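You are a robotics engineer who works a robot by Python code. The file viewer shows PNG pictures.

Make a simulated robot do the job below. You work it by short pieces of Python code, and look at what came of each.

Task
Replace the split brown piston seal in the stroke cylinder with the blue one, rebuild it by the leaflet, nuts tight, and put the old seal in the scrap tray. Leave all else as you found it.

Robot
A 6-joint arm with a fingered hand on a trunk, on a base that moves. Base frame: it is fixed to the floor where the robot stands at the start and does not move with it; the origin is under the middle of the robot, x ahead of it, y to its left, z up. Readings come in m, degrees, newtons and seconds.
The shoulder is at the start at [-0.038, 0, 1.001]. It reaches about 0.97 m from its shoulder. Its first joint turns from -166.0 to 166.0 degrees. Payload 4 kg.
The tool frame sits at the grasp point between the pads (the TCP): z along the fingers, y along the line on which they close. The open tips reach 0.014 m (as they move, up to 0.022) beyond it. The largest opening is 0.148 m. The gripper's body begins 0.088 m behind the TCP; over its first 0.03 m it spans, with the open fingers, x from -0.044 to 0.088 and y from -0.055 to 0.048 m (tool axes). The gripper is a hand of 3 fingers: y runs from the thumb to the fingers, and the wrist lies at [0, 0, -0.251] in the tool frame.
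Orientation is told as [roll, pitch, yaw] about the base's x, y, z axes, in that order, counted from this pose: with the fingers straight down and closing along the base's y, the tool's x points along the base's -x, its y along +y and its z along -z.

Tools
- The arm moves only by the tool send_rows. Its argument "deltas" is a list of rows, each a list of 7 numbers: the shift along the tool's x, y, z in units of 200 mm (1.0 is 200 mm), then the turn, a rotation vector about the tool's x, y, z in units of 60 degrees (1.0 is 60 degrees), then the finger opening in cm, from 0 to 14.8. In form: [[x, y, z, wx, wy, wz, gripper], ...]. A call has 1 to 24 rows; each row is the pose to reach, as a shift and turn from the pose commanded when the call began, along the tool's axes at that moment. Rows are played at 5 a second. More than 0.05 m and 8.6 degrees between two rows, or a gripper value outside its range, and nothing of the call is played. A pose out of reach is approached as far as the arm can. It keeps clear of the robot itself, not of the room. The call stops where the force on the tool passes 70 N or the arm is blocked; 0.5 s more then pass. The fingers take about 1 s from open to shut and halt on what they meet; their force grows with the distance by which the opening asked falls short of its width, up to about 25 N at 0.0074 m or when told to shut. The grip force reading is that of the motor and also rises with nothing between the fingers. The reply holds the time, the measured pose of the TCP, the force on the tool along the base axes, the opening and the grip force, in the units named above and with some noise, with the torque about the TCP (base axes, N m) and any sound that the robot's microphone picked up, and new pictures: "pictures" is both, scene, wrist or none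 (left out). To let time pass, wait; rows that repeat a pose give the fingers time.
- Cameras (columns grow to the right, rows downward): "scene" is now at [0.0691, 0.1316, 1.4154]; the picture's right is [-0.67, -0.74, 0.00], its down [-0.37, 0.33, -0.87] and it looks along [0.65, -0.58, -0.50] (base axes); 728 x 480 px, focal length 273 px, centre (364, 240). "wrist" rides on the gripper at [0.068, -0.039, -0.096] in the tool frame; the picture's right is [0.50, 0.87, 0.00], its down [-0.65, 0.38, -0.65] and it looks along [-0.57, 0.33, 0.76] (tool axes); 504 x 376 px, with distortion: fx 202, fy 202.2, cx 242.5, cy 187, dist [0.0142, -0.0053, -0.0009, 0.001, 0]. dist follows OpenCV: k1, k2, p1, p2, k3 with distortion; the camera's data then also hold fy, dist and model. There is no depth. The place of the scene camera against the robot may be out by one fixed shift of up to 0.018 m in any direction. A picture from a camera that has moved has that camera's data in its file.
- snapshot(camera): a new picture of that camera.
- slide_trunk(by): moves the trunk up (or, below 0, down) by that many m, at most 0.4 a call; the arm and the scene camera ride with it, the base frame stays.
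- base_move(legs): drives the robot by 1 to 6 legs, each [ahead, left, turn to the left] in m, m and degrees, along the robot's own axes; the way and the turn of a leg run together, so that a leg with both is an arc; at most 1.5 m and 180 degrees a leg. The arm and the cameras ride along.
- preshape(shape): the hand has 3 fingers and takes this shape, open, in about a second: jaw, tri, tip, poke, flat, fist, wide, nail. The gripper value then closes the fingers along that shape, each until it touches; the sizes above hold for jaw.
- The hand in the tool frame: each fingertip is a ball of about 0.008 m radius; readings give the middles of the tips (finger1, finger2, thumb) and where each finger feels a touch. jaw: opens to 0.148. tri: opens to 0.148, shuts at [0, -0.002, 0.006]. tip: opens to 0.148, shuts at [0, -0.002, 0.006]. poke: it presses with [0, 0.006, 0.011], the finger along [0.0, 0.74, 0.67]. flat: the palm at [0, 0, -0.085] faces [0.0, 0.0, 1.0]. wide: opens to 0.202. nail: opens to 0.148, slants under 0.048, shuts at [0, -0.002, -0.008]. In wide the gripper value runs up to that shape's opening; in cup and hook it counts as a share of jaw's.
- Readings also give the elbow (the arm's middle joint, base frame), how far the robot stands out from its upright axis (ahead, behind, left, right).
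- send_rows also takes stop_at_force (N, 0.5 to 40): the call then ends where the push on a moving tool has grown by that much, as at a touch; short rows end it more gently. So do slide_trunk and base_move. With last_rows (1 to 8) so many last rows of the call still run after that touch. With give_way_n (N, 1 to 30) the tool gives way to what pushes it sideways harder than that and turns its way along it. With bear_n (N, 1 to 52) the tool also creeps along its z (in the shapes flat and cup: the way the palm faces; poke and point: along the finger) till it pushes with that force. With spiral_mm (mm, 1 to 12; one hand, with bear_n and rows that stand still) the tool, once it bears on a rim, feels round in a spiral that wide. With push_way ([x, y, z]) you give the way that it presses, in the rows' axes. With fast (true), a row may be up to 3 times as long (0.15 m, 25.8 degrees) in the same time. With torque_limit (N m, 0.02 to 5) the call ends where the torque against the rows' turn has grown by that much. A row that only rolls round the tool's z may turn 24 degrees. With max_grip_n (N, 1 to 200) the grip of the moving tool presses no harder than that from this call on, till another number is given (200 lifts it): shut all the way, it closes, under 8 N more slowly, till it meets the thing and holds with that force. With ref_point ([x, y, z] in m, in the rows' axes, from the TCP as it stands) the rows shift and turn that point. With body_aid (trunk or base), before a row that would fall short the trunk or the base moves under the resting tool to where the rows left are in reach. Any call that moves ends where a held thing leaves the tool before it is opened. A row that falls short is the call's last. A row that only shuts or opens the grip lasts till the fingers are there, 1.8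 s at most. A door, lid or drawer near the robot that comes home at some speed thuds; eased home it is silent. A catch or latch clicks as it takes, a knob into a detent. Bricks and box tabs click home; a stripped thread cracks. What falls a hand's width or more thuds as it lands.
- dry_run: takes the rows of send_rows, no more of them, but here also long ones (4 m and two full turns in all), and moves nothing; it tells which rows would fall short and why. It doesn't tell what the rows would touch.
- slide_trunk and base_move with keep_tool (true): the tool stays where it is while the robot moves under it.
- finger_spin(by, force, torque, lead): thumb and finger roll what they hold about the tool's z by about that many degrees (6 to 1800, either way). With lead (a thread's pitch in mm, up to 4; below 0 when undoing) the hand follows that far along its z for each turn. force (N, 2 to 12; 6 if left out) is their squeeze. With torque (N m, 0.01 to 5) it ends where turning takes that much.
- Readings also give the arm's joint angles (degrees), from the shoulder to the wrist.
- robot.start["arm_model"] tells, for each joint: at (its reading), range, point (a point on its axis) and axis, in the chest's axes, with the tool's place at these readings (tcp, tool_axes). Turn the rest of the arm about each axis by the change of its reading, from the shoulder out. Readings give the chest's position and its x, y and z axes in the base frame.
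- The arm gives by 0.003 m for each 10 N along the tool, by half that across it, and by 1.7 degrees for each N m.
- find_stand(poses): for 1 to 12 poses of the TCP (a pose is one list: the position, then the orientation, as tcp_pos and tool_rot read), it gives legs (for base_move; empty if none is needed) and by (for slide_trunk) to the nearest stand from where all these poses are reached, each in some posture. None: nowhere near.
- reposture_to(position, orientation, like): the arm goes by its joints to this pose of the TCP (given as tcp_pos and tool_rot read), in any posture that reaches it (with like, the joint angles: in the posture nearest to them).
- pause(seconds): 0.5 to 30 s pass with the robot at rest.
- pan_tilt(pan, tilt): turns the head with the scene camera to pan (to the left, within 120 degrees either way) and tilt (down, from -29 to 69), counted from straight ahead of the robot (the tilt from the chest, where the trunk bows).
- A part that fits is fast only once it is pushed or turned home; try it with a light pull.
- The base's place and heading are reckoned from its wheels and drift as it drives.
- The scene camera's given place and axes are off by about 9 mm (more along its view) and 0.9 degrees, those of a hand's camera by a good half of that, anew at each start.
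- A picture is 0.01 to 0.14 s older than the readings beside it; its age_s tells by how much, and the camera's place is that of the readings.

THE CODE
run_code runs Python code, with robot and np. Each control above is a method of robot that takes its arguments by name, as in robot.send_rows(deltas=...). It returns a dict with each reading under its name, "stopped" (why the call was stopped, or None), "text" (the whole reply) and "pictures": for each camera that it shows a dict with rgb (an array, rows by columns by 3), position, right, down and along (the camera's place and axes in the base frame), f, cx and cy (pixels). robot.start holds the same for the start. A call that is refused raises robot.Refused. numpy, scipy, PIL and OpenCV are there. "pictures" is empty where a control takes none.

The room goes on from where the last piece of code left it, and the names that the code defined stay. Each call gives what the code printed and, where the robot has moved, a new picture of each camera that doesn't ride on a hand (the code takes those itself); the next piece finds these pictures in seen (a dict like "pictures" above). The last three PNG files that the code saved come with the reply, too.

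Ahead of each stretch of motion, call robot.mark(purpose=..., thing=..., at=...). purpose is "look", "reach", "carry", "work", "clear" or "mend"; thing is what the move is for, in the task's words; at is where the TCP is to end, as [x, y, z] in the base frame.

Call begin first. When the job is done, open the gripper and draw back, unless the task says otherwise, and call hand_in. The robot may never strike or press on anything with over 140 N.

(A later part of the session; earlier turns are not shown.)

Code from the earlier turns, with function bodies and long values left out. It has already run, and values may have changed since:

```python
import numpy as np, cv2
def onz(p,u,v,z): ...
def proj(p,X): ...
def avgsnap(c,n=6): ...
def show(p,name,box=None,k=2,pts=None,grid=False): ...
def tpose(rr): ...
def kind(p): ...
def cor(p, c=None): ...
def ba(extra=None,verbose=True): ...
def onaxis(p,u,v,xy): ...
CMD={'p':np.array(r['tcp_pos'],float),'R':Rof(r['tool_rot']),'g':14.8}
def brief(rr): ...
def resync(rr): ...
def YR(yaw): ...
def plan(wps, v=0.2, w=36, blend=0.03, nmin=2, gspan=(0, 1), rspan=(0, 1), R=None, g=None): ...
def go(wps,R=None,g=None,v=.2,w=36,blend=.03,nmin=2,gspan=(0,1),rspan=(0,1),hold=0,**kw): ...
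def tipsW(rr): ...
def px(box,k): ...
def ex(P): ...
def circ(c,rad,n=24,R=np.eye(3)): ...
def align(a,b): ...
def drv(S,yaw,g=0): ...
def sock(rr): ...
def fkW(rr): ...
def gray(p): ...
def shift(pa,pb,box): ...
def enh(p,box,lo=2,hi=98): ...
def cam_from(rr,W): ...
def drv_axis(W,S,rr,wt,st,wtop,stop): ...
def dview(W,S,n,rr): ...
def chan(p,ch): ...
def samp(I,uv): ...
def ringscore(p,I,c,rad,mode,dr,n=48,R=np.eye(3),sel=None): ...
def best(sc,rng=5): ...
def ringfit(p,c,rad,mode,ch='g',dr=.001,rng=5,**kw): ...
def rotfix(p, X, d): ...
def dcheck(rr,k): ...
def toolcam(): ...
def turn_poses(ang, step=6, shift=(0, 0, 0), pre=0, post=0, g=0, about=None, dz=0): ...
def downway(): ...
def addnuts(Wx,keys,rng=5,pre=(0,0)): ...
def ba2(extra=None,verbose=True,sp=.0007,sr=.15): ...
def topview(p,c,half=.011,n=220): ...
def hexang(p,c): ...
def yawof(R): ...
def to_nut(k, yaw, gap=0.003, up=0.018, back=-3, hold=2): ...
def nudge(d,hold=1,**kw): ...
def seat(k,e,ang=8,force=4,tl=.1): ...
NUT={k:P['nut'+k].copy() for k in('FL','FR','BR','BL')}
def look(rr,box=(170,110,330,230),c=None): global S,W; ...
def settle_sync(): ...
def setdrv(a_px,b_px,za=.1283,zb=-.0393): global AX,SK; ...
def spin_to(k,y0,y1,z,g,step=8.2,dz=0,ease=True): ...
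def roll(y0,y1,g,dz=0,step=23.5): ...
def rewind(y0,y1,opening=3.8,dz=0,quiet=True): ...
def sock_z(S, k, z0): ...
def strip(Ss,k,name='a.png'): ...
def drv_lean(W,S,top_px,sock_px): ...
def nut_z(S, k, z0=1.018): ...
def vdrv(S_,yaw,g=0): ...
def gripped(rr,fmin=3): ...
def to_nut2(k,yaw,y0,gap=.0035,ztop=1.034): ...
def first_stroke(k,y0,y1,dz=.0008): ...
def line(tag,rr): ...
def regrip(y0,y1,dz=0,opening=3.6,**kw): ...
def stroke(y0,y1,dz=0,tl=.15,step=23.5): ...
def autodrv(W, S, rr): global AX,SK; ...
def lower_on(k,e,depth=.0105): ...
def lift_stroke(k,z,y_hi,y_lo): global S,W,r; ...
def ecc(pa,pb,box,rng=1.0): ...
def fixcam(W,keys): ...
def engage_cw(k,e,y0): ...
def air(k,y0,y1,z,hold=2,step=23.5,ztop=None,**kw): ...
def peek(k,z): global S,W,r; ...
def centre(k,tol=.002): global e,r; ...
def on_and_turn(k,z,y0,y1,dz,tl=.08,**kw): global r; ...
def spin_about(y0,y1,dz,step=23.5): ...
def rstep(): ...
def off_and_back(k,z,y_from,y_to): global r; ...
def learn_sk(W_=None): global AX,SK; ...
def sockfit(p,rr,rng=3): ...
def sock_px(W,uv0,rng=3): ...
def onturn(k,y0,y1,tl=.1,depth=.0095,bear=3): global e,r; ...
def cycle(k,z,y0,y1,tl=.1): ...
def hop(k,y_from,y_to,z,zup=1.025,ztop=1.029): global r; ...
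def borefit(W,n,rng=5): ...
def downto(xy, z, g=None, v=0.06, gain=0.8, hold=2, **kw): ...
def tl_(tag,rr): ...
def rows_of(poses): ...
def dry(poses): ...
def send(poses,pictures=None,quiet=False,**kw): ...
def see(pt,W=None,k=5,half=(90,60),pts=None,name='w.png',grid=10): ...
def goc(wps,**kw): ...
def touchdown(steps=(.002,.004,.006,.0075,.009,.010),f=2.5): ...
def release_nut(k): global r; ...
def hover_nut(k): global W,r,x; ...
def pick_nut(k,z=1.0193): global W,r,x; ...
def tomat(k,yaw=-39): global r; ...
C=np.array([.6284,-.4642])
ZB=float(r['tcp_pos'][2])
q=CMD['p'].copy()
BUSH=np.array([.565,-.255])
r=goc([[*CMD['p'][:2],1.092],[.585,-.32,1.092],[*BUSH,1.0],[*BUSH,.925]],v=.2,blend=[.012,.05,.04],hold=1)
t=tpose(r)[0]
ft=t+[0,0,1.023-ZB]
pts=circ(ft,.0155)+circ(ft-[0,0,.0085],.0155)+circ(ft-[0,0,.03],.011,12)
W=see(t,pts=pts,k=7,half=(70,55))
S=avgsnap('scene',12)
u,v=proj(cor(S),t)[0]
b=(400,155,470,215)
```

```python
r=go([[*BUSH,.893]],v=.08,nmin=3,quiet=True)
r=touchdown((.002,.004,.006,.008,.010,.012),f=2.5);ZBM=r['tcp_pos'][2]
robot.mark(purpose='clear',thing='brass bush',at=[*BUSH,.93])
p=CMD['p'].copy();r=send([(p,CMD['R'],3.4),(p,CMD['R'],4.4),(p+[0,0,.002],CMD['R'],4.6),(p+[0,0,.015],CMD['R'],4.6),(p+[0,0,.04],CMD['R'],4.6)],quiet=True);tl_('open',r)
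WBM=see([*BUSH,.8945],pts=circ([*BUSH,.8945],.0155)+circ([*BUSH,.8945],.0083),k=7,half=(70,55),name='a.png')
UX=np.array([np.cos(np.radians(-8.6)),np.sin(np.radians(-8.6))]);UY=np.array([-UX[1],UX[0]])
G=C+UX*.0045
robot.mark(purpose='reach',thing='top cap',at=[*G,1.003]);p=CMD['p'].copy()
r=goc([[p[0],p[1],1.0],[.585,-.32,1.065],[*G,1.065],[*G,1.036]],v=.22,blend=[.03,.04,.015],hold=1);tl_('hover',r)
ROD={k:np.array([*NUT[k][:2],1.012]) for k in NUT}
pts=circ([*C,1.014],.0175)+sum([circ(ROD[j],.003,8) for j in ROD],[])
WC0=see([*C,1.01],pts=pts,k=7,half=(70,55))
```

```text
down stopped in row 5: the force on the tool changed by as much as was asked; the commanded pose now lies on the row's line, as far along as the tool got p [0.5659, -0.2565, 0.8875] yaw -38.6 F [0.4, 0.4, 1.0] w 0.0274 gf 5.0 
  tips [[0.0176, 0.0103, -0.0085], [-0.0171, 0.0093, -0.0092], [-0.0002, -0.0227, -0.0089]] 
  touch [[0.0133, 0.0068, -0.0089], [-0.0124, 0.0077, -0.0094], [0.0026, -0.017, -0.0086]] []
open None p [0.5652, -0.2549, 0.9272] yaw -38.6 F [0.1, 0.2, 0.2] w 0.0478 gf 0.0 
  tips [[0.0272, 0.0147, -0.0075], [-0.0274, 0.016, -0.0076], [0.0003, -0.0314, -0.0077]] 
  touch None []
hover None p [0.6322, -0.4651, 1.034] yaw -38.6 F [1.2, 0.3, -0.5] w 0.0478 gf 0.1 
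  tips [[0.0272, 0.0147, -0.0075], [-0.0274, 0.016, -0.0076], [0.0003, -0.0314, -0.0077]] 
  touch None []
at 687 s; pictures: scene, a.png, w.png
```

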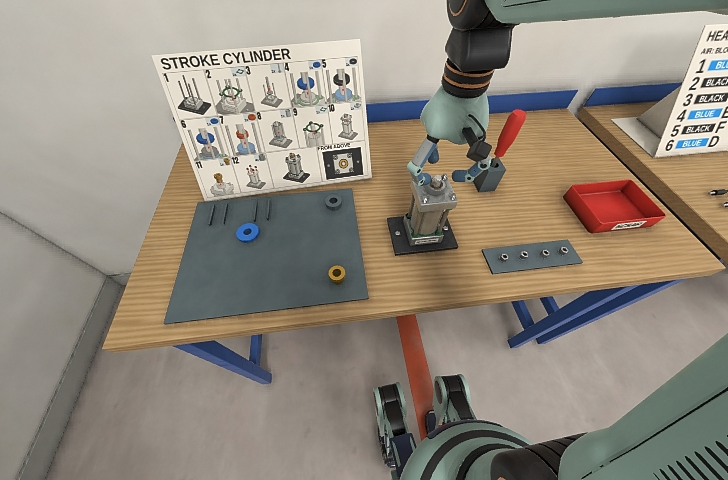

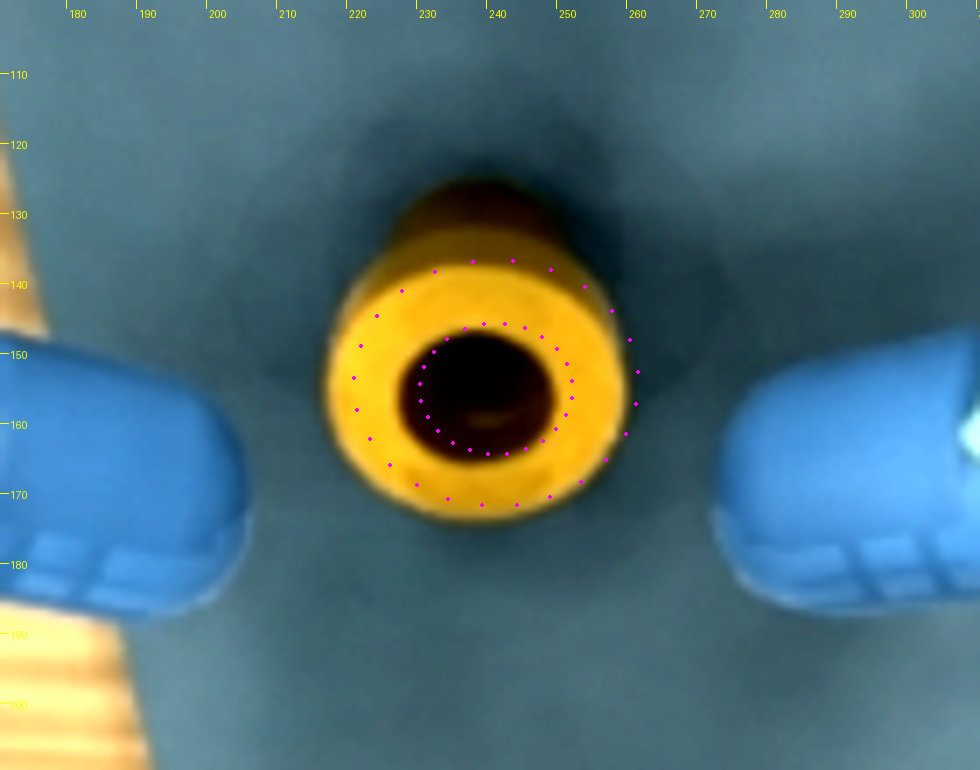

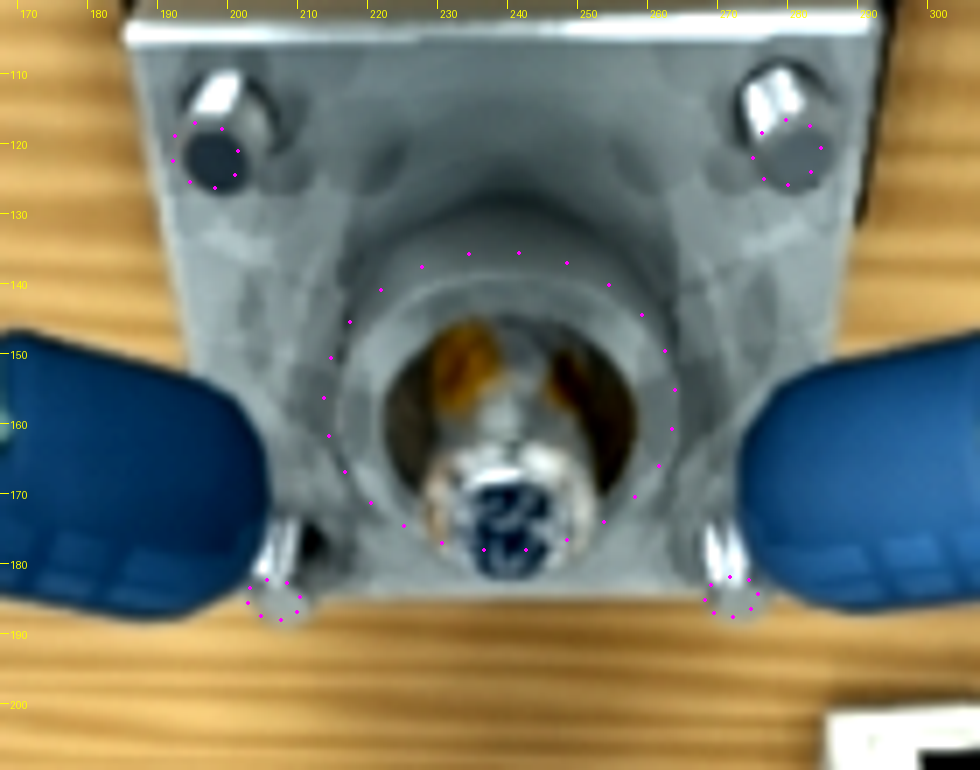

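```python
uv,d,s=ringfit(cor(WBM),np.array([*BUSH,.8945]),.0083,'out','g',dr=.001,rng=6);BUSHP=onz(cor(WBM),*uv,.8945);print('bush',BUSHP)
r=downto(G+UY*.0008,1.003,gain=.6,hold=1,v=.05,stop_at_force=4);tl_('down',r)
W=see([*C,1.01],pts=pts,k=7,half=(70,55),name='a.png');WC1=W
assert not r['stopped']
q=CMD['p'].copy()
r=send([(q,CMD['R'],3.8),(q,CMD['R'],1.2),(q,CMD['R'],1.2)],max_grip_n=12,quiet=True);tl_('close',r);print(r['wrist_force'])
WC2=see([*C,1.01],pts=pts,k=7,half=(70,55));RC2=r
```

```text
bush [ 0.5659 -0.2573  0.8945]
down None p [0.6324, -0.4649, 1.0027] yaw -38.6 F [0.1, 0.3, -0.6] w 0.0478 gf 0.0 
  tips [[0.0272, 0.0147, -0.0075], [-0.0274, 0.016, -0.0076], [0.0003, -0.0314, -0.0077]] 
  touch None []
close None p [0.6324, -0.4655, 1.0019] yaw -38.6 F [-1.44, 0.38, -0.22] w 0.0327 gf 12.1 
  tips [[0.0214, 0.0132, -0.0096], [-0.0162, 0.0091, -0.0116], [-0.0001, -0.0243, -0.0095]] 
  touch [[0.0163, 0.0096, -0.0087], [-0.0106, 0.006, -0.0118], [-0.0003, -0.0173, -0.0092]] []
[-3.5, 0.0, -0.3]
at 690 s; pictures: scene, a.png, w.png
```

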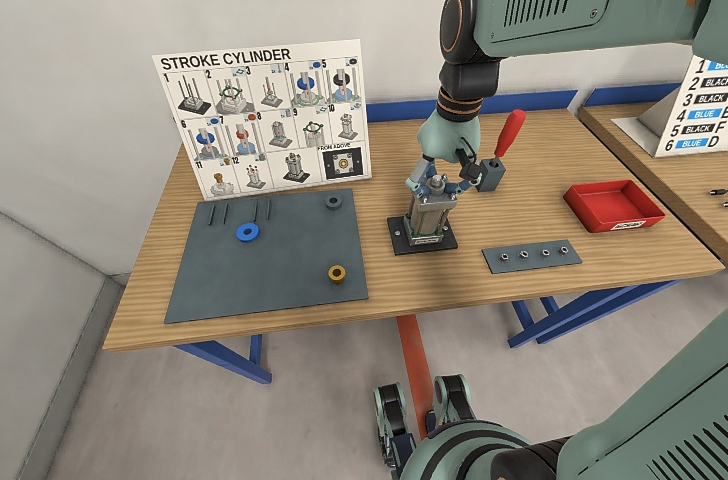

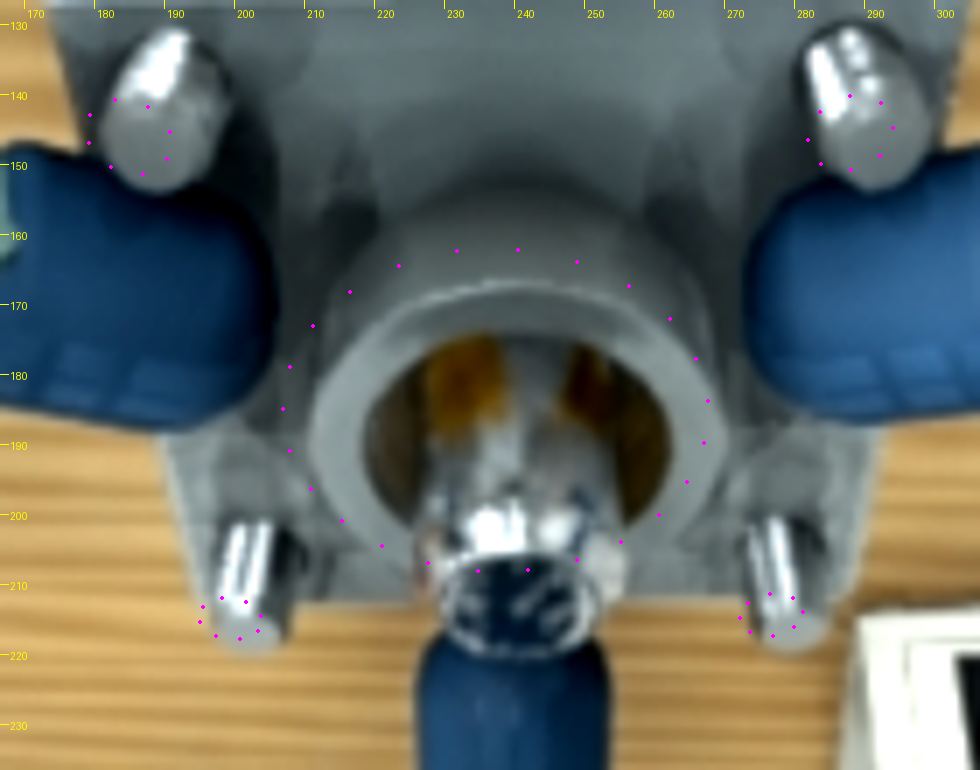

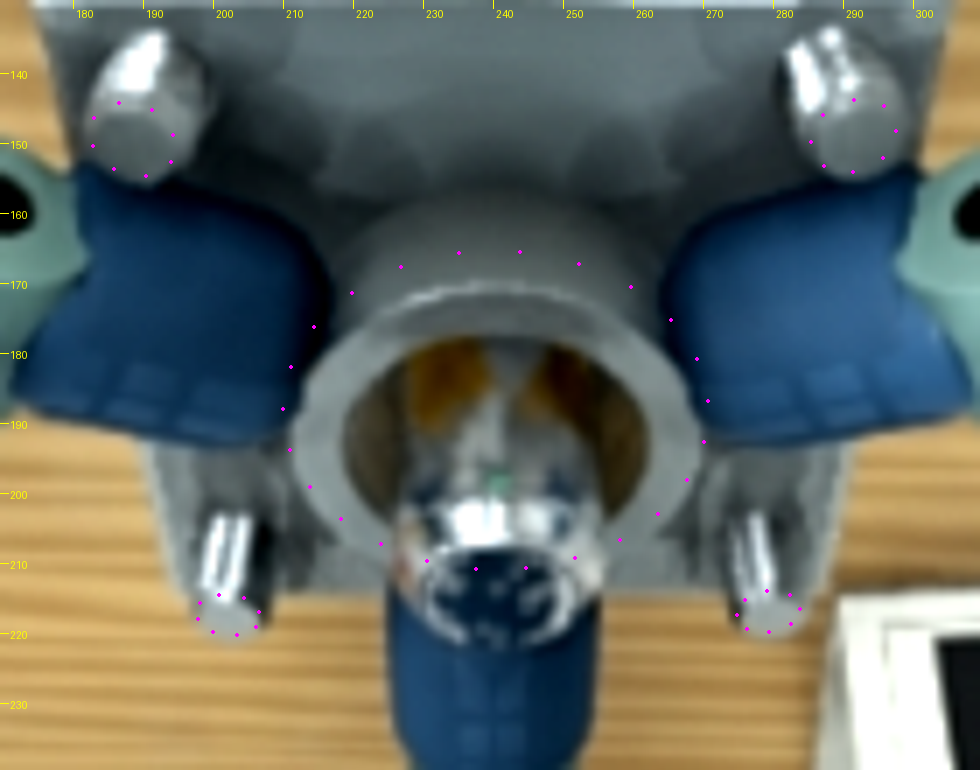

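```python
CAP=np.array([.600,-.150])
robot.mark(purpose='carry',thing='top cap, to the big mat',at=[*CAP,.885])
q=CMD['p']-np.r_[UX*.0006,0]
r=send([(q+[0,0,z],CMD['R'],1.2) for z in(.002,.005,.009,.013,.018,.023,.028,.033)],stop_at_force=9,quiet=True);tl_('lift',r)
assert not r['stopped']
r=send([(q+[0,0,z],CMD['R'],1.2) for z in(.04,.05,.06,.066,.066)],quiet=True);tl_('lift',r)
WC3=see([*C,1.03],pts=pts,k=5,half=(100,85));RC3=r
S=avgsnap('scene',12);b=(395,140,480,225);show(cor(enh(S,b)),'a.png',b,11,grid=5)
```

```text
lift None p [0.6338, -0.4651, 1.0356] yaw -38.6 F [-0.2, -0.6, -2.9] w 0.0318 gf 12.1 
  tips [[0.0214, 0.0132, -0.0096], [-0.0162, 0.0091, -0.0116], [-0.0001, -0.0243, -0.0095]] 
  touch [[0.0158, 0.0094, -0.0086], [-0.0116, 0.0065, -0.0108], [-0.0005, -0.0182, -0.009]] []
lift None p [0.6331, -0.464, 1.0697] yaw -38.6 F [0.3, -0.5, -2.3] w 0.0313 gf 12.2 
  tips [[0.0214, 0.0132, -0.0096], [-0.0163, 0.0103, -0.0121], [0.0002, -0.0231, -0.0093]] 
  touch [[0.0162, 0.0106, -0.0096], [-0.0101, 0.0074, -0.0121], [0.0005, -0.0169, -0.0098]] []
at 693 s; pictures: scene, w.png, a.png
```

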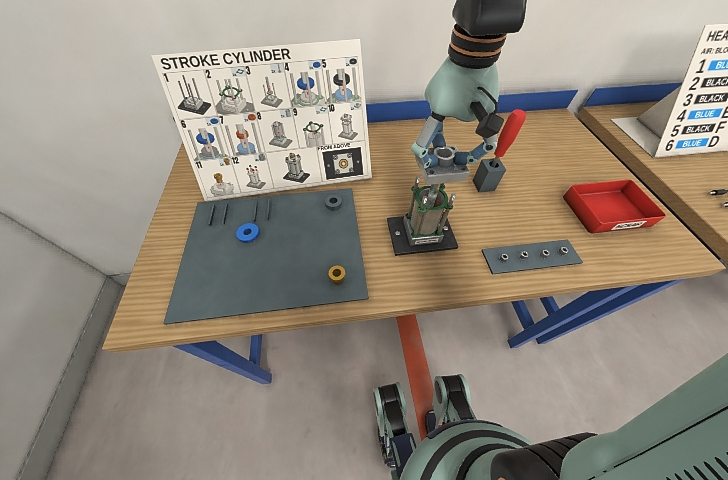

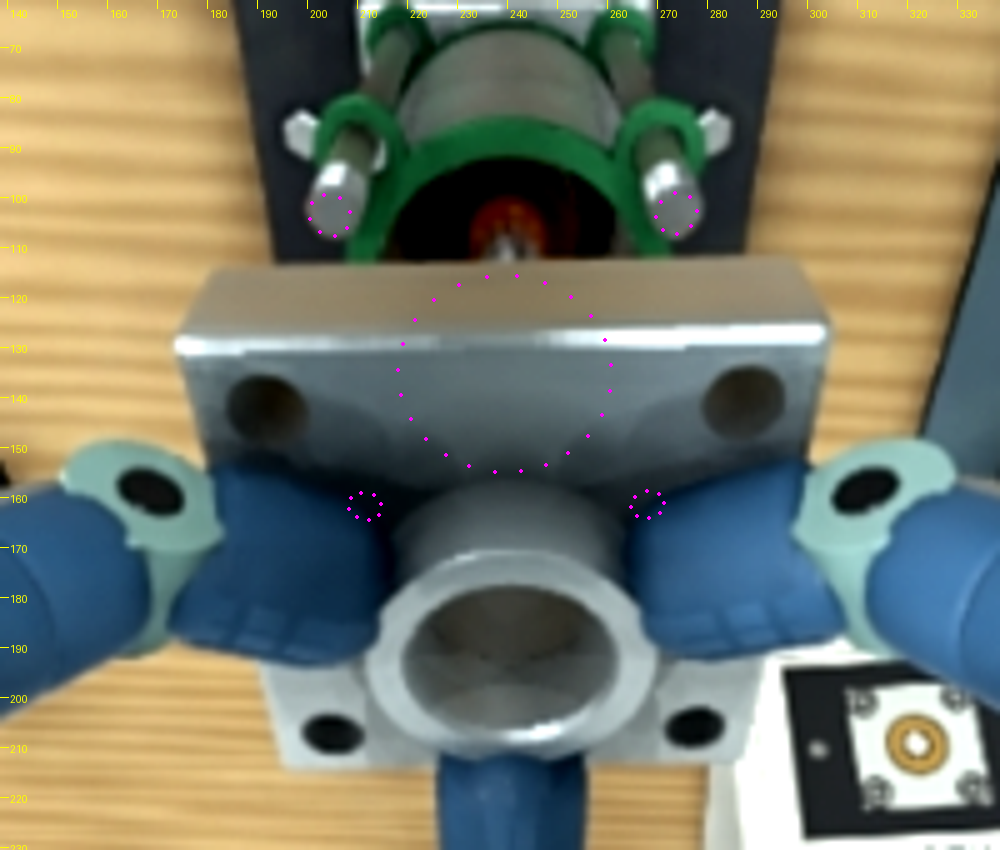

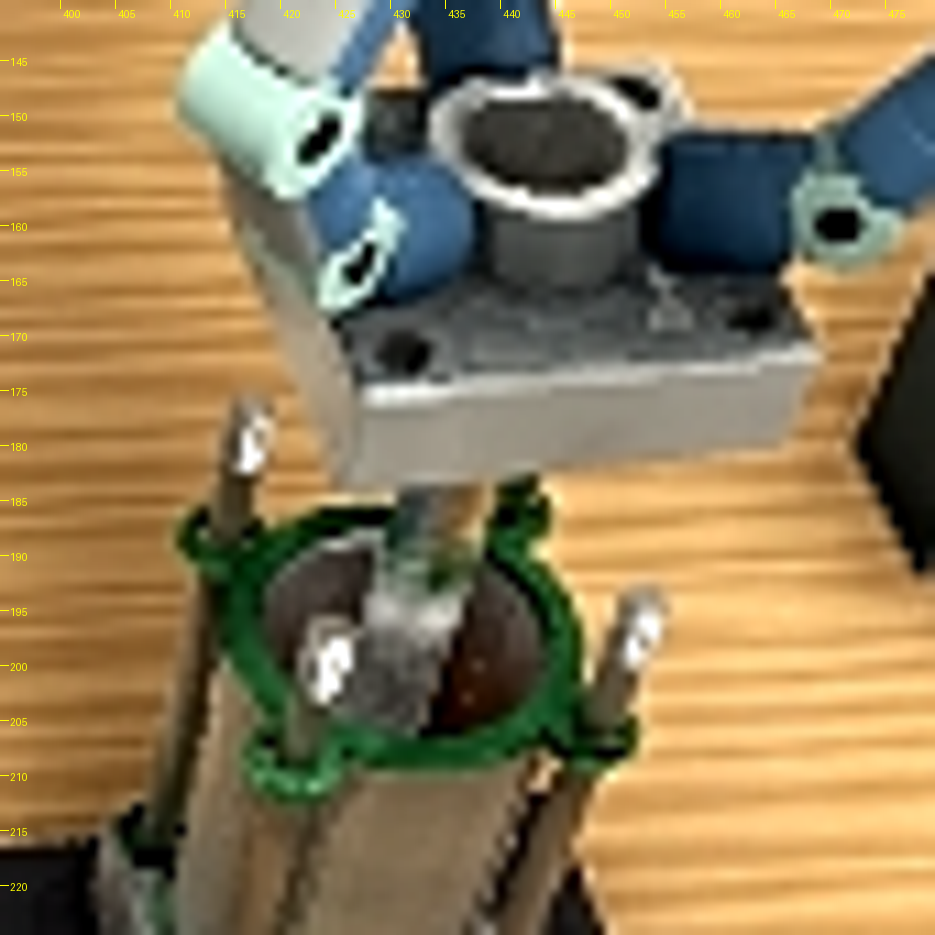

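```python
r=goc([[.615,-.30,1.075],[*CAP,1.0],[*CAP,.897]],v=.2,blend=[.05,.05],hold=0);tl_('over',r)
assert not r['stopped']
r=touchdown((.003,.006,.009,.012,.014,.016,.018),f=3.5);ZCM=r['tcp_pos'][2]
WC4=see(tpose(r)[0],k=5,half=(100,85));RC4=r
S=avgsnap('scene',16);b=(385,160,470,260);show(cor(enh(S,b)),'a.png',b,10,grid=5)
```

```text
over None p [0.5999, -0.1497, 0.896] yaw -38.6 F [0.9, 0.7, -2.0] w 0.0314 gf 12.0 
  tips [[0.021, 0.0122, -0.0088], [-0.0163, 0.0103, -0.0121], [0.0002, -0.0231, -0.0093]] 
  touch [[0.0164, 0.0097, -0.0084], [-0.0111, 0.0072, -0.0103], [-0.0002, -0.0163, -0.0094]] []
down stopped in row 3: the force on the tool changed by as much as was asked; the commanded pose now lies on the row's line, as far along as the tool got p [0.5998, -0.1505, 0.8946] yaw -38.6 F [-0.3, 0.0, -0.8] w 0.0315 gf 12.3 
  tips [[0.021, 0.0122, -0.0088], [-0.0163, 0.0103, -0.0121], [0.0002, -0.0231, -0.0093]] 
  touch [[0.0162, 0.0092, -0.0089], [-0.0108, 0.0057, -0.0109], [-0.0005, -0.0182, -0.0084]] []
at 698 s; pictures: scene, w.png, a.png
```

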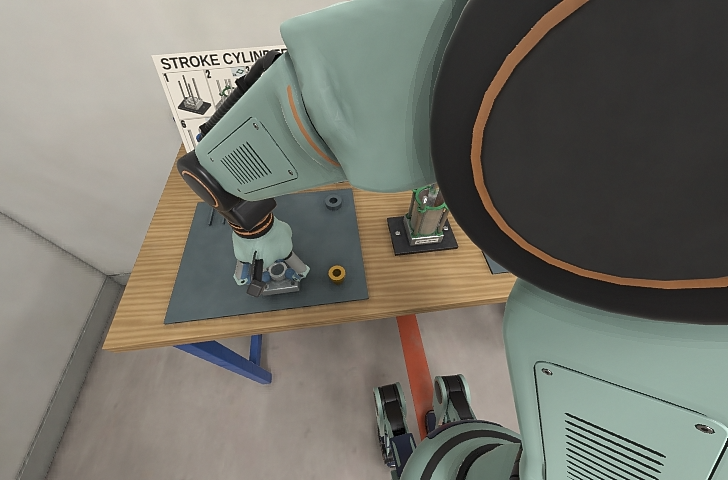

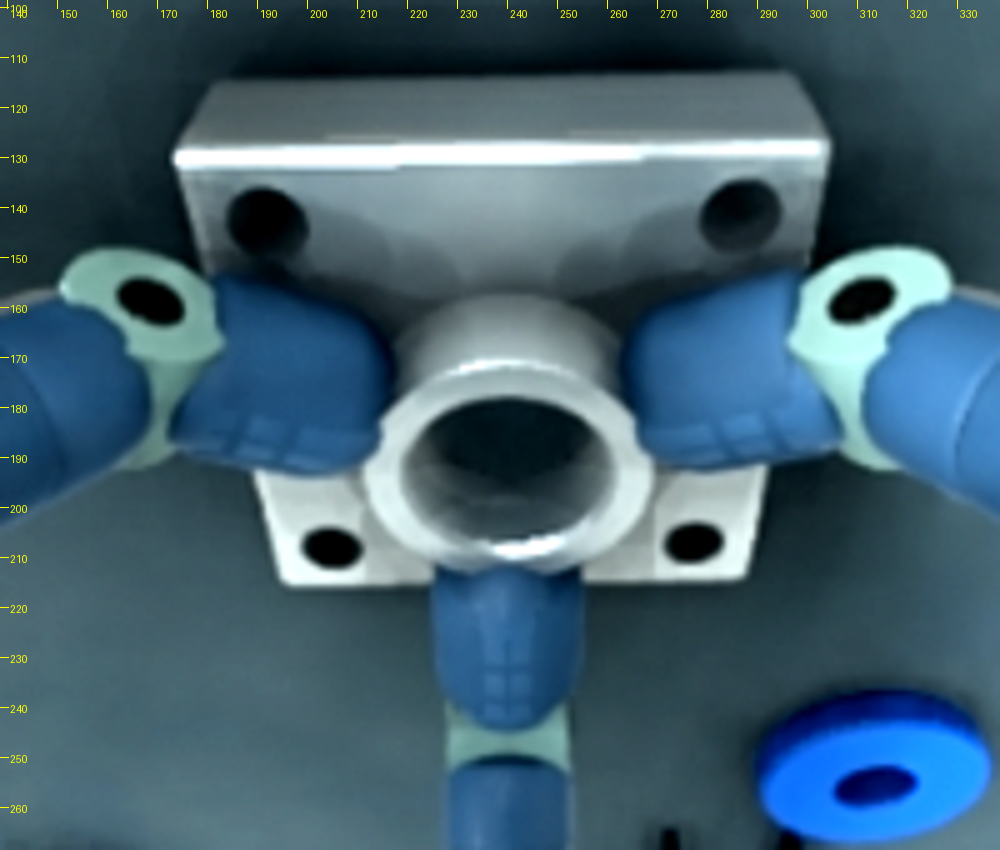

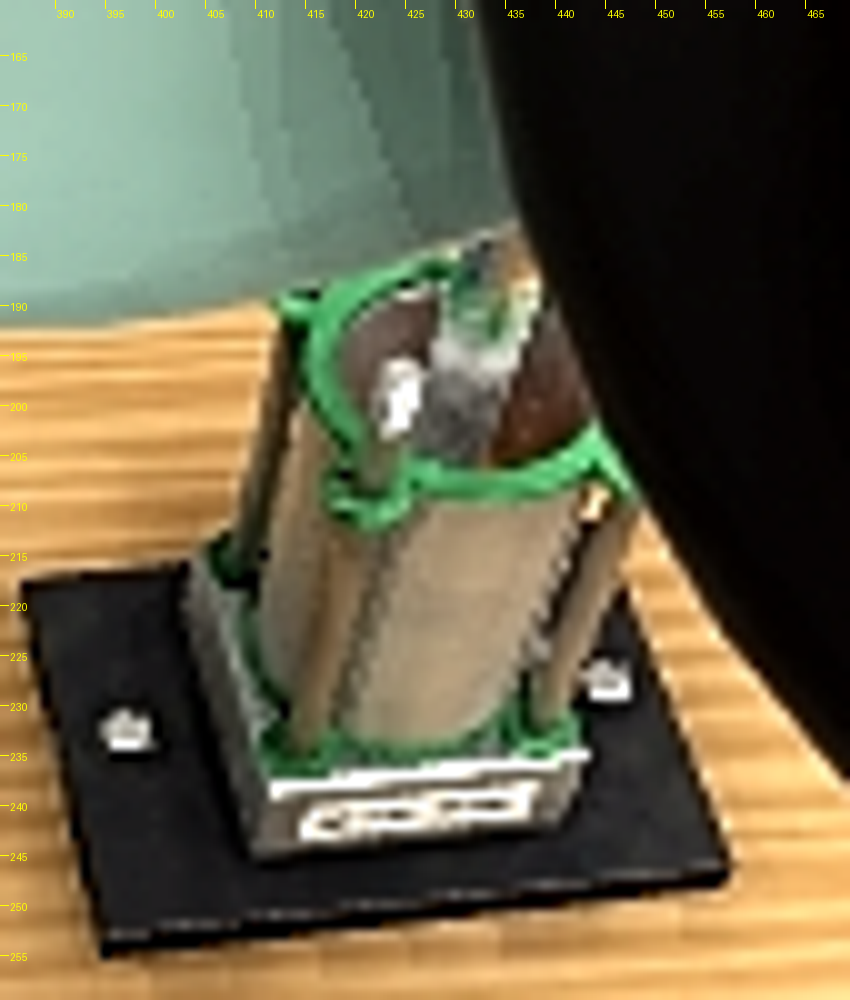

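```python
p=CMD['p']-[0,0,.0008];r=send([(p,CMD['R'],CMD['g'])]*3,quiet=True);tl_('rest',r)
S=avgsnap('scene',16);b=(225,245,325,310);show(cor(enh(S,b)),'a.png',b,10,grid=5)
```

```text
rest None p [0.5998, -0.1505, 0.8944] yaw -38.6 F [0.19, -0.01, -0.59] w 0.0315 gf 11.7 
  tips [[0.021, 0.0122, -0.0088], [-0.0163, 0.0103, -0.0121], [0.0002, -0.0231, -0.0093]] 
  touch [[0.016, 0.0087, -0.0093], [-0.0113, 0.0053, -0.0109], [0.0001, -0.0173, -0.0089]] []
at 698 s; pictures: scene, a.png
```

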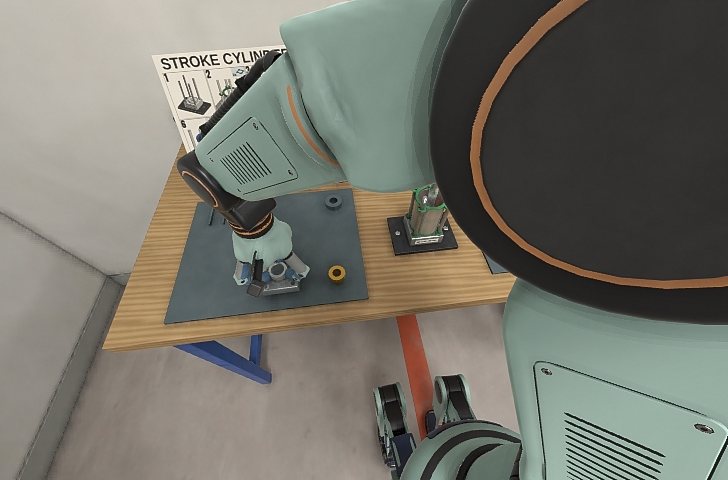

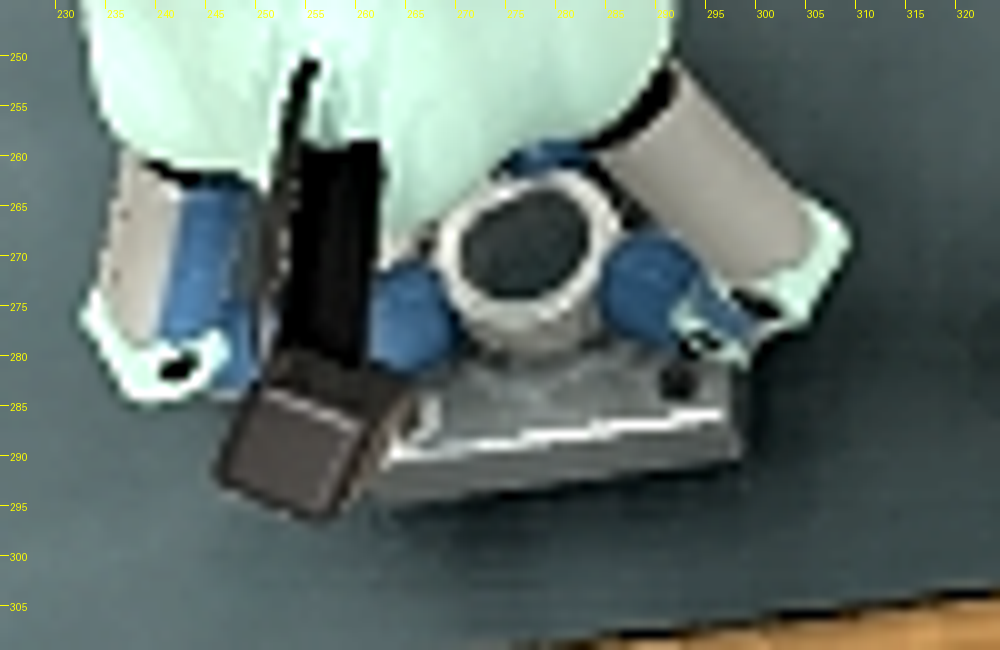

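```python
robot.mark(purpose='clear',thing='top cap',at=[*CAP,.93])
p=CMD['p'].copy();r=send([(p,CMD['R'],3.8),(p,CMD['R'],4.7),(p+[0,0,.002],CMD['R'],4.7),(p+[0,0,.015],CMD['R'],4.7),(p+[0,0,.04],CMD['R'],4.7)],quiet=True);tl_('open',r)
WCM=see([*CAP,.895],k=5,half=(100,85),name='a.png')
G=C+UX*.009
robot.mark(purpose='reach',thing='top gasket',at=[*G,.99]);p=CMD['p'].copy()
r=goc([[p[0],p[1],1.0],[.615,-.30,1.065],[*G,1.065],[*G,1.040]],g=8.0,v=.22,blend=[.03,.04,.015],hold=1);tl_('hover',r)
pts=sum([circ(ROD[j],.0036,8) for j in ROD],[])+circ([*C,.984],.028)
WG0=see([*C,.99],pts=pts,k=7,half=(70,60));RG0=r
```

```text
open None p [0.5995, -0.1509, 0.9335] yaw -38.6 F [-0.3, 0.8, -0.4] w 0.048 gf 0.0 
  tips [[0.0273, 0.0162, -0.0088], [-0.0254, 0.0158, -0.0077], [0.0001, -0.031, -0.0077]] 
  touch None []
hover None p [0.6379, -0.4653, 1.0399] yaw -38.6 F [-0.5, 0.3, -0.6] w 0.0788 gf 0.1 
  tips [[0.0407, 0.024, 0.0055], [-0.0416, 0.0239, 0.0053], [-0.0003, -0.0467, 0.0061]] 
  touch None []
at 704 s; pictures: scene, a.png, w.png
```

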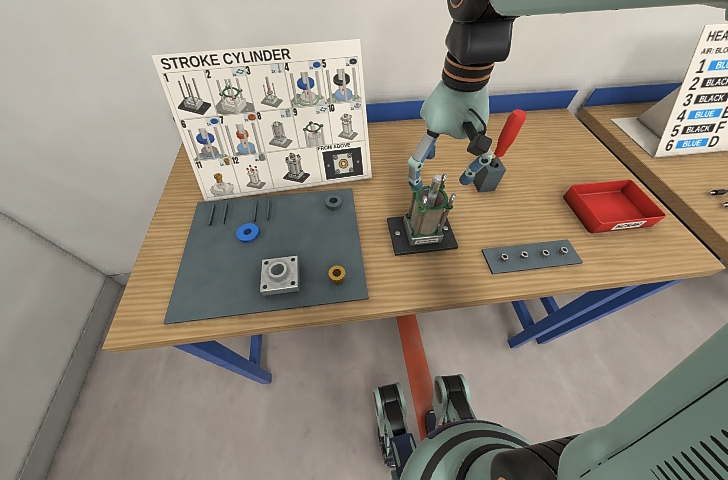

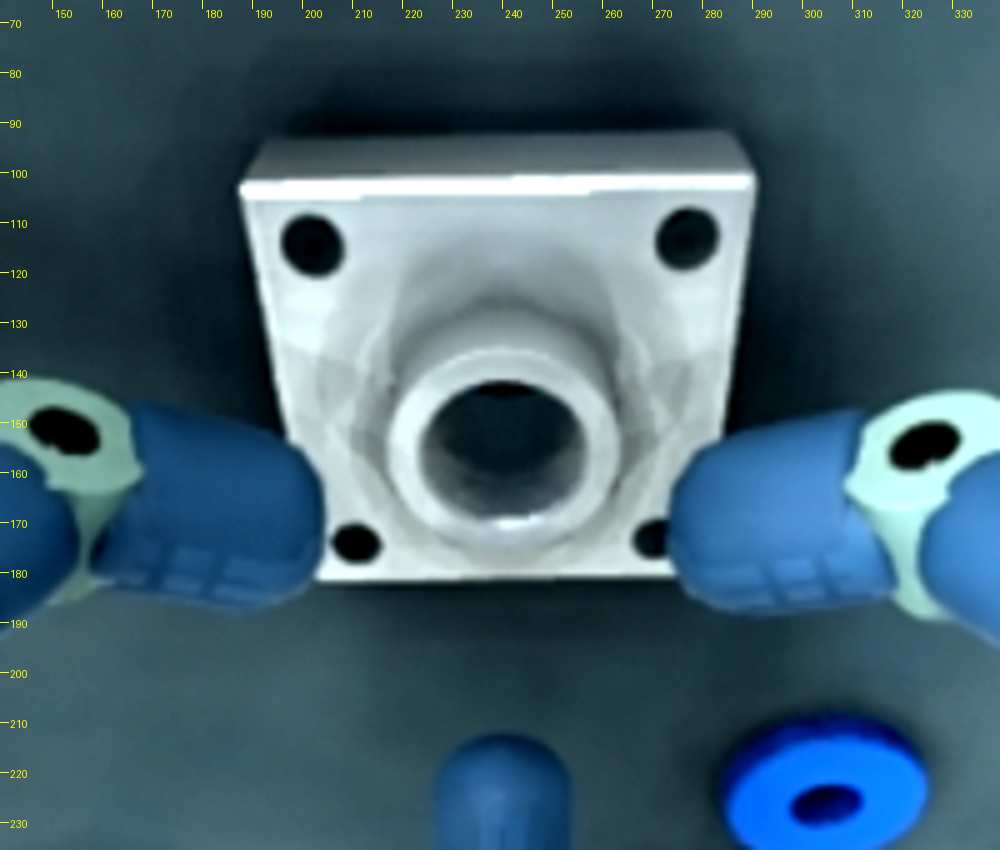

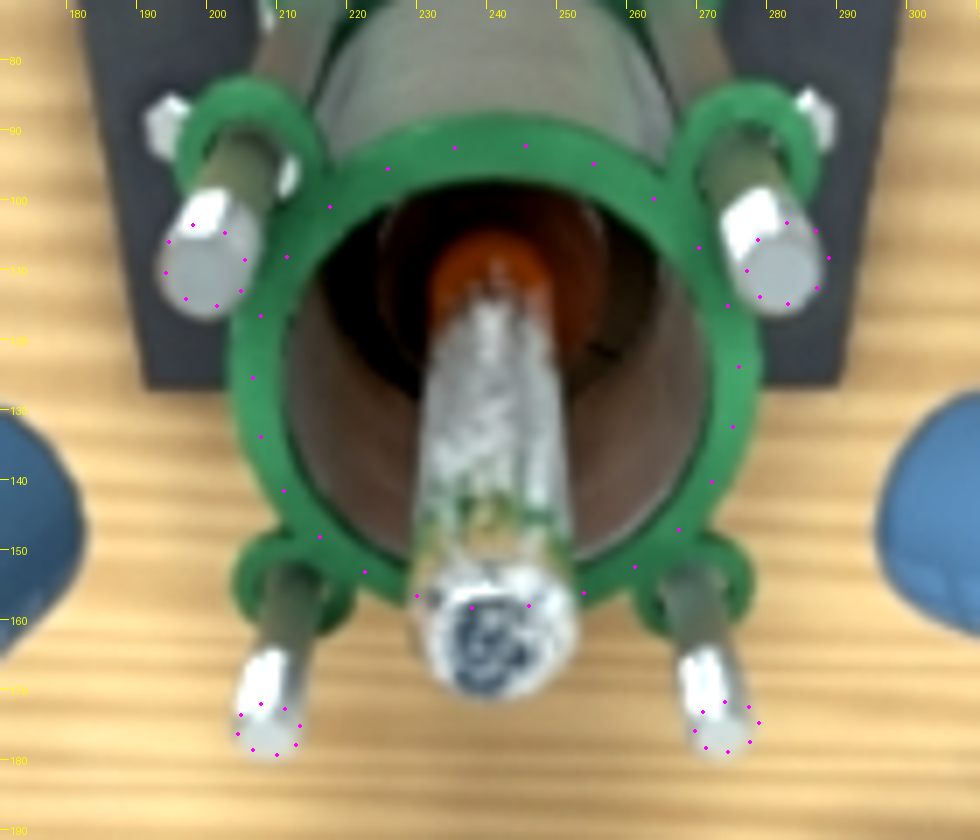

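```python
W=avgsnap('wrist',16);WG0=W
show(enh(WCM,(230,220,400,330)),'a.png',(230,220,400,330),6,grid=10)
show(enh(WC4,(230,240,420,370)),'b.png',(230,240,420,370),5,grid=10)
I=W['rgb'].astype(float);J=dict(W);J['rgb']=np.clip(255*(I/90)**.7,0,255).astype(np.uint8);show(J,'w.png',(205,85,277,140),14,grid=5)
```

```text
at 704 s; pictures: a.png, b.png, w.png
```

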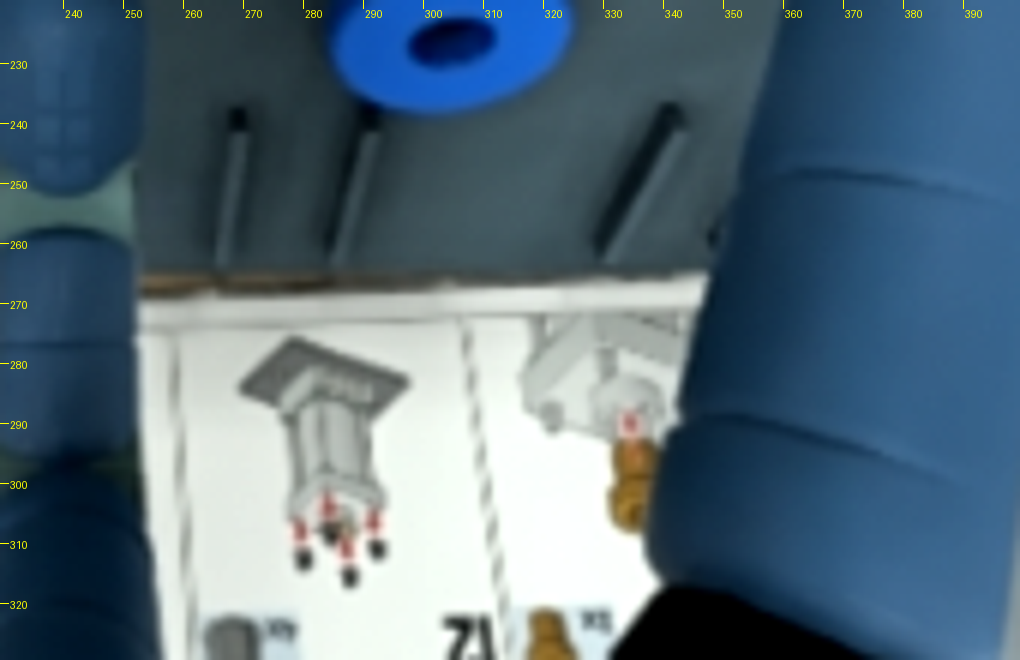

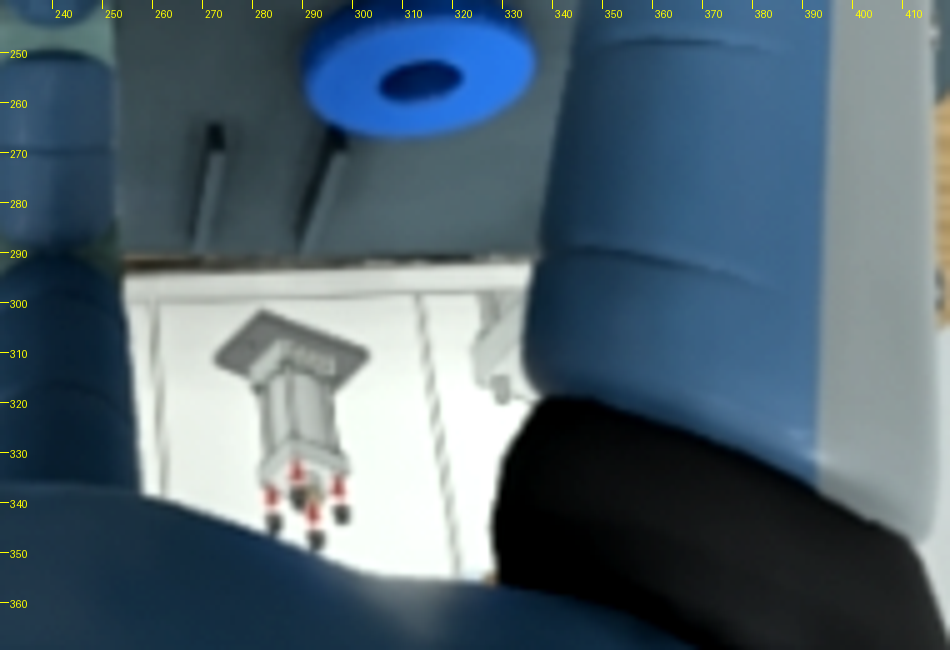

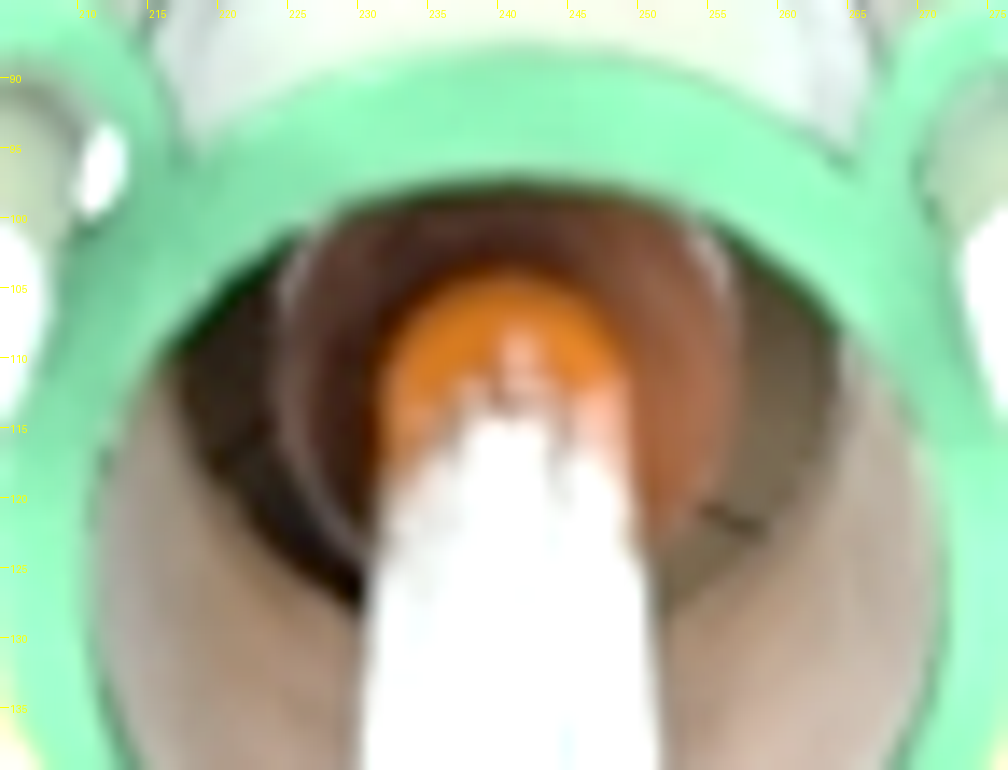

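```python
from scipy.optimize import least_squares
def rodfix(W,keys=('FL','FR','BL','BR'),rad=.004,px=None):
    p=cor(W);d=[np.array(px[k])-proj(p,ROD[k])[0] for k in px];print(np.round(d,1).tolist());return rotfix(p,np.mean([ROD[k] for k in px],0),np.mean(d,0))
Wf=rodfix(WG0,px={'FR':(199.9,111.0),'FL':(281.6,110.3),'BR':(209,176.5),'BL':(273.8,176.2)})
def fitcirc(p,uvs,c0,r0,free='zr'):
    def f(q):
        c=np.array(c0,float);rr=r0;i=0
        for ch in free:
            if ch=='r': rr=q[i]
            else: c['xyz'.index(ch)]=q[i]
            i+=1
        return [(np.linalg.norm(onz(p,u,v,c[2])[:2]-c[:2])-rr)*1e3 for u,v in uvs]
    q0=[r0 if ch=='r' else c0['xyz'.index(ch)] for ch in free];s=least_squares(f,q0,x_scale=.001);return s.x.round(4),np.round(s.fun,1)
print('red top',fitcirc(Wf,[(224.3,108),(226,101),(256.8,108),(254.5,100.5),(228,120),(255,119.5),(230,123.5)],[*C,.94],.016))
print('seal top',fitcirc(Wf,[(216.7,111),(219,119),(224,124.5),(229,127.5),(264.2,111),(262,119),(257,124.5),(253,127)],[*C,.93],.023))
print('gasket in',fitcirc(Wf,[(241,97.3),(228,100),(254,99.7),(210.5,125),(272,125),(214,112),(268,112),(218,143),(264,143.5)],[*C,.984],.0245))
print('gasket out',fitcirc(Wf,[(203,124),(279.4,124),(206,139),(276.3,139),(226,156.5),(256,157)],[*C,.984],.0245,'xyr'))
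print('gasket low edge',fitcirc(Wf,[(241,87.7),(230,89.3),(252,89)],[*C,.981],.0305,'z'))
print('piston top',onaxis(Wf,241.2,163.5,[*C,1.03]))
Wm=cor(WCM)
for uv in[(269.3,237),(290.8,237),(341,236.5)]: print(onz(Wm,*uv,.8645))
x=onz(Wm,269.3,237,.8645);print('rail top',onaxis(Wm,269.3,241.3,x))
print('blue',fitcirc(Wm,[(284.7,226),(325,221),(303,238.3),(290,235),(318,233),(305,213.5),(293,217),(318,215)],[.745,-.095,.873],.0235,'xyr'))
```

```text
[[0.1, 1.4], [-1.4, 1.0], [0.1, 0.7], [-0.5, 0.8]]
red top (array([0.9418, 0.0162]), array([-0.1,  0.5, -0.5, -0. , -0.6,  0.3,  0.4]))
seal top (array([0.9326, 0.0247]), array([-0.1,  0.8,  0.3, -0.3, -0.6,  0.4, -0. , -0.5]))
gasket in (array([0.9805, 0.0247]), array([-0.4, -0.4, -0.1,  0.3,  0.9,  0.2,  0.4, -0.7, -0.2]))
gasket out (array([ 0.6262, -0.4636,  0.0307]), array([-0.2, -0.3,  0.5,  0.4, -0.3, -0. ]))
gasket low edge (array([0.9791]), array([-0.1, -0.1,  0.2]))
piston top [ 0.6284 -0.4642  1.0322]
[ 0.7606 -0.1346  0.8645]
[ 0.7654 -0.1048  0.8645]
[ 0.7751 -0.0356  0.8645]
rail top [ 0.7606 -0.1353  0.8714]
blue (array([ 0.7328, -0.0895,  0.0248]), array([ 0.3,  0.3,  0.9, -1. , -0.3, -0.1,  0.4, -0.4]))
at 704 s; pictures: none, as the robot has not moved
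```

```python
G=C+UX*.007
robot.mark(purpose='reach',thing='tube with its top gasket',at=[*G,.964])
r=robot.preshape(shape='tip');CMD['g']=14.8;LAST=r
q=CMD['p'].copy();tgt=np.r_[G,.964]
ps=plan([np.r_[G,1.02],tgt],v=.08,blend=.01,g=9.8,gspan=(0,.35))
r=send(ps+[ps[-1]],quiet=True);tl_('down',r)
pts=sum([circ(ROD[j],.004,8) for j in ROD],[])+circ([*C,.982],.0307)
WT0=see([*C,.97],pts=pts,k=4,half=(120,100));RT0=r
```

```text
down None p [0.6354, -0.4655, 0.9637] yaw -38.6 F [-0.4, 1.1, 0.0] w 0.0987 gf 0.1 
  tips [[0.0487, 0.0276, 0.0057], [-0.0492, 0.0279, 0.0062], [0.0005, -0.0557, 0.0055]] 
  touch None []
at 706 s; pictures: scene, w.png
```

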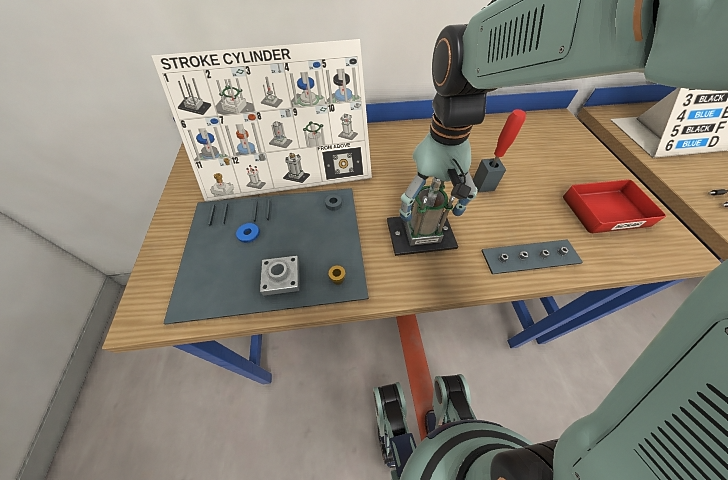

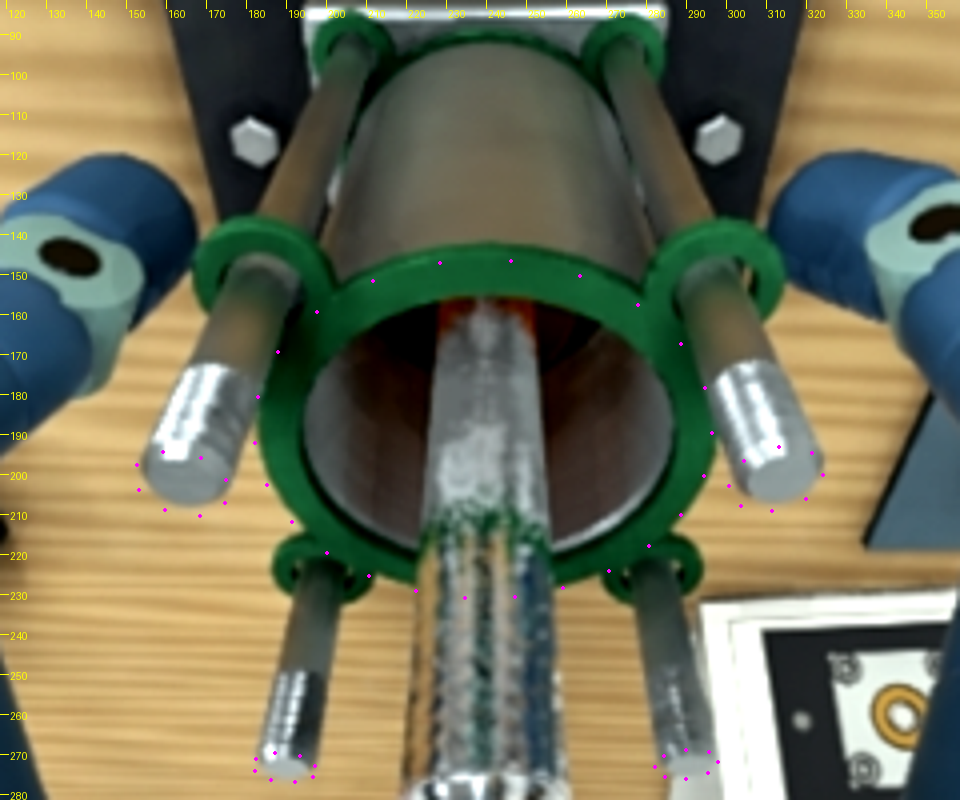

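```python
q=CMD['p'].copy()
r=send([(q,CMD['R'],7.0),(q,CMD['R'],2.4),(q,CMD['R'],2.4)],max_grip_n=9,quiet=True);tl_('close',r);print(r['wrist_force'],r['wrist_torque'])
WT1=see([*C,.97],pts=list(tipsW(r)),k=4,half=(120,100));RT1=r
S=avgsnap('scene',12);b=(385,160,480,250);show(cor(enh(S,b)),'a.png',b,10,grid=5)
```

```text
close None p [0.6353, -0.4654, 0.9634] yaw -38.6 F [-0.14, 0.05, 0.28] w 0.0533 gf 9.0 
  tips [[0.0321, 0.021, 0.0062], [-0.0228, 0.0132, 0.0048], [0.0005, -0.0368, 0.0063]] 
  touch [[0.0277, 0.0169, 0.0067], [-0.0177, 0.0112, 0.0043], [0.0008, -0.0306, 0.0063]] []
[-0.4, 0.1, 0.7] [-0.02, 0.06, -0.02]
at 708 s; pictures: scene, w.png, a.png
```

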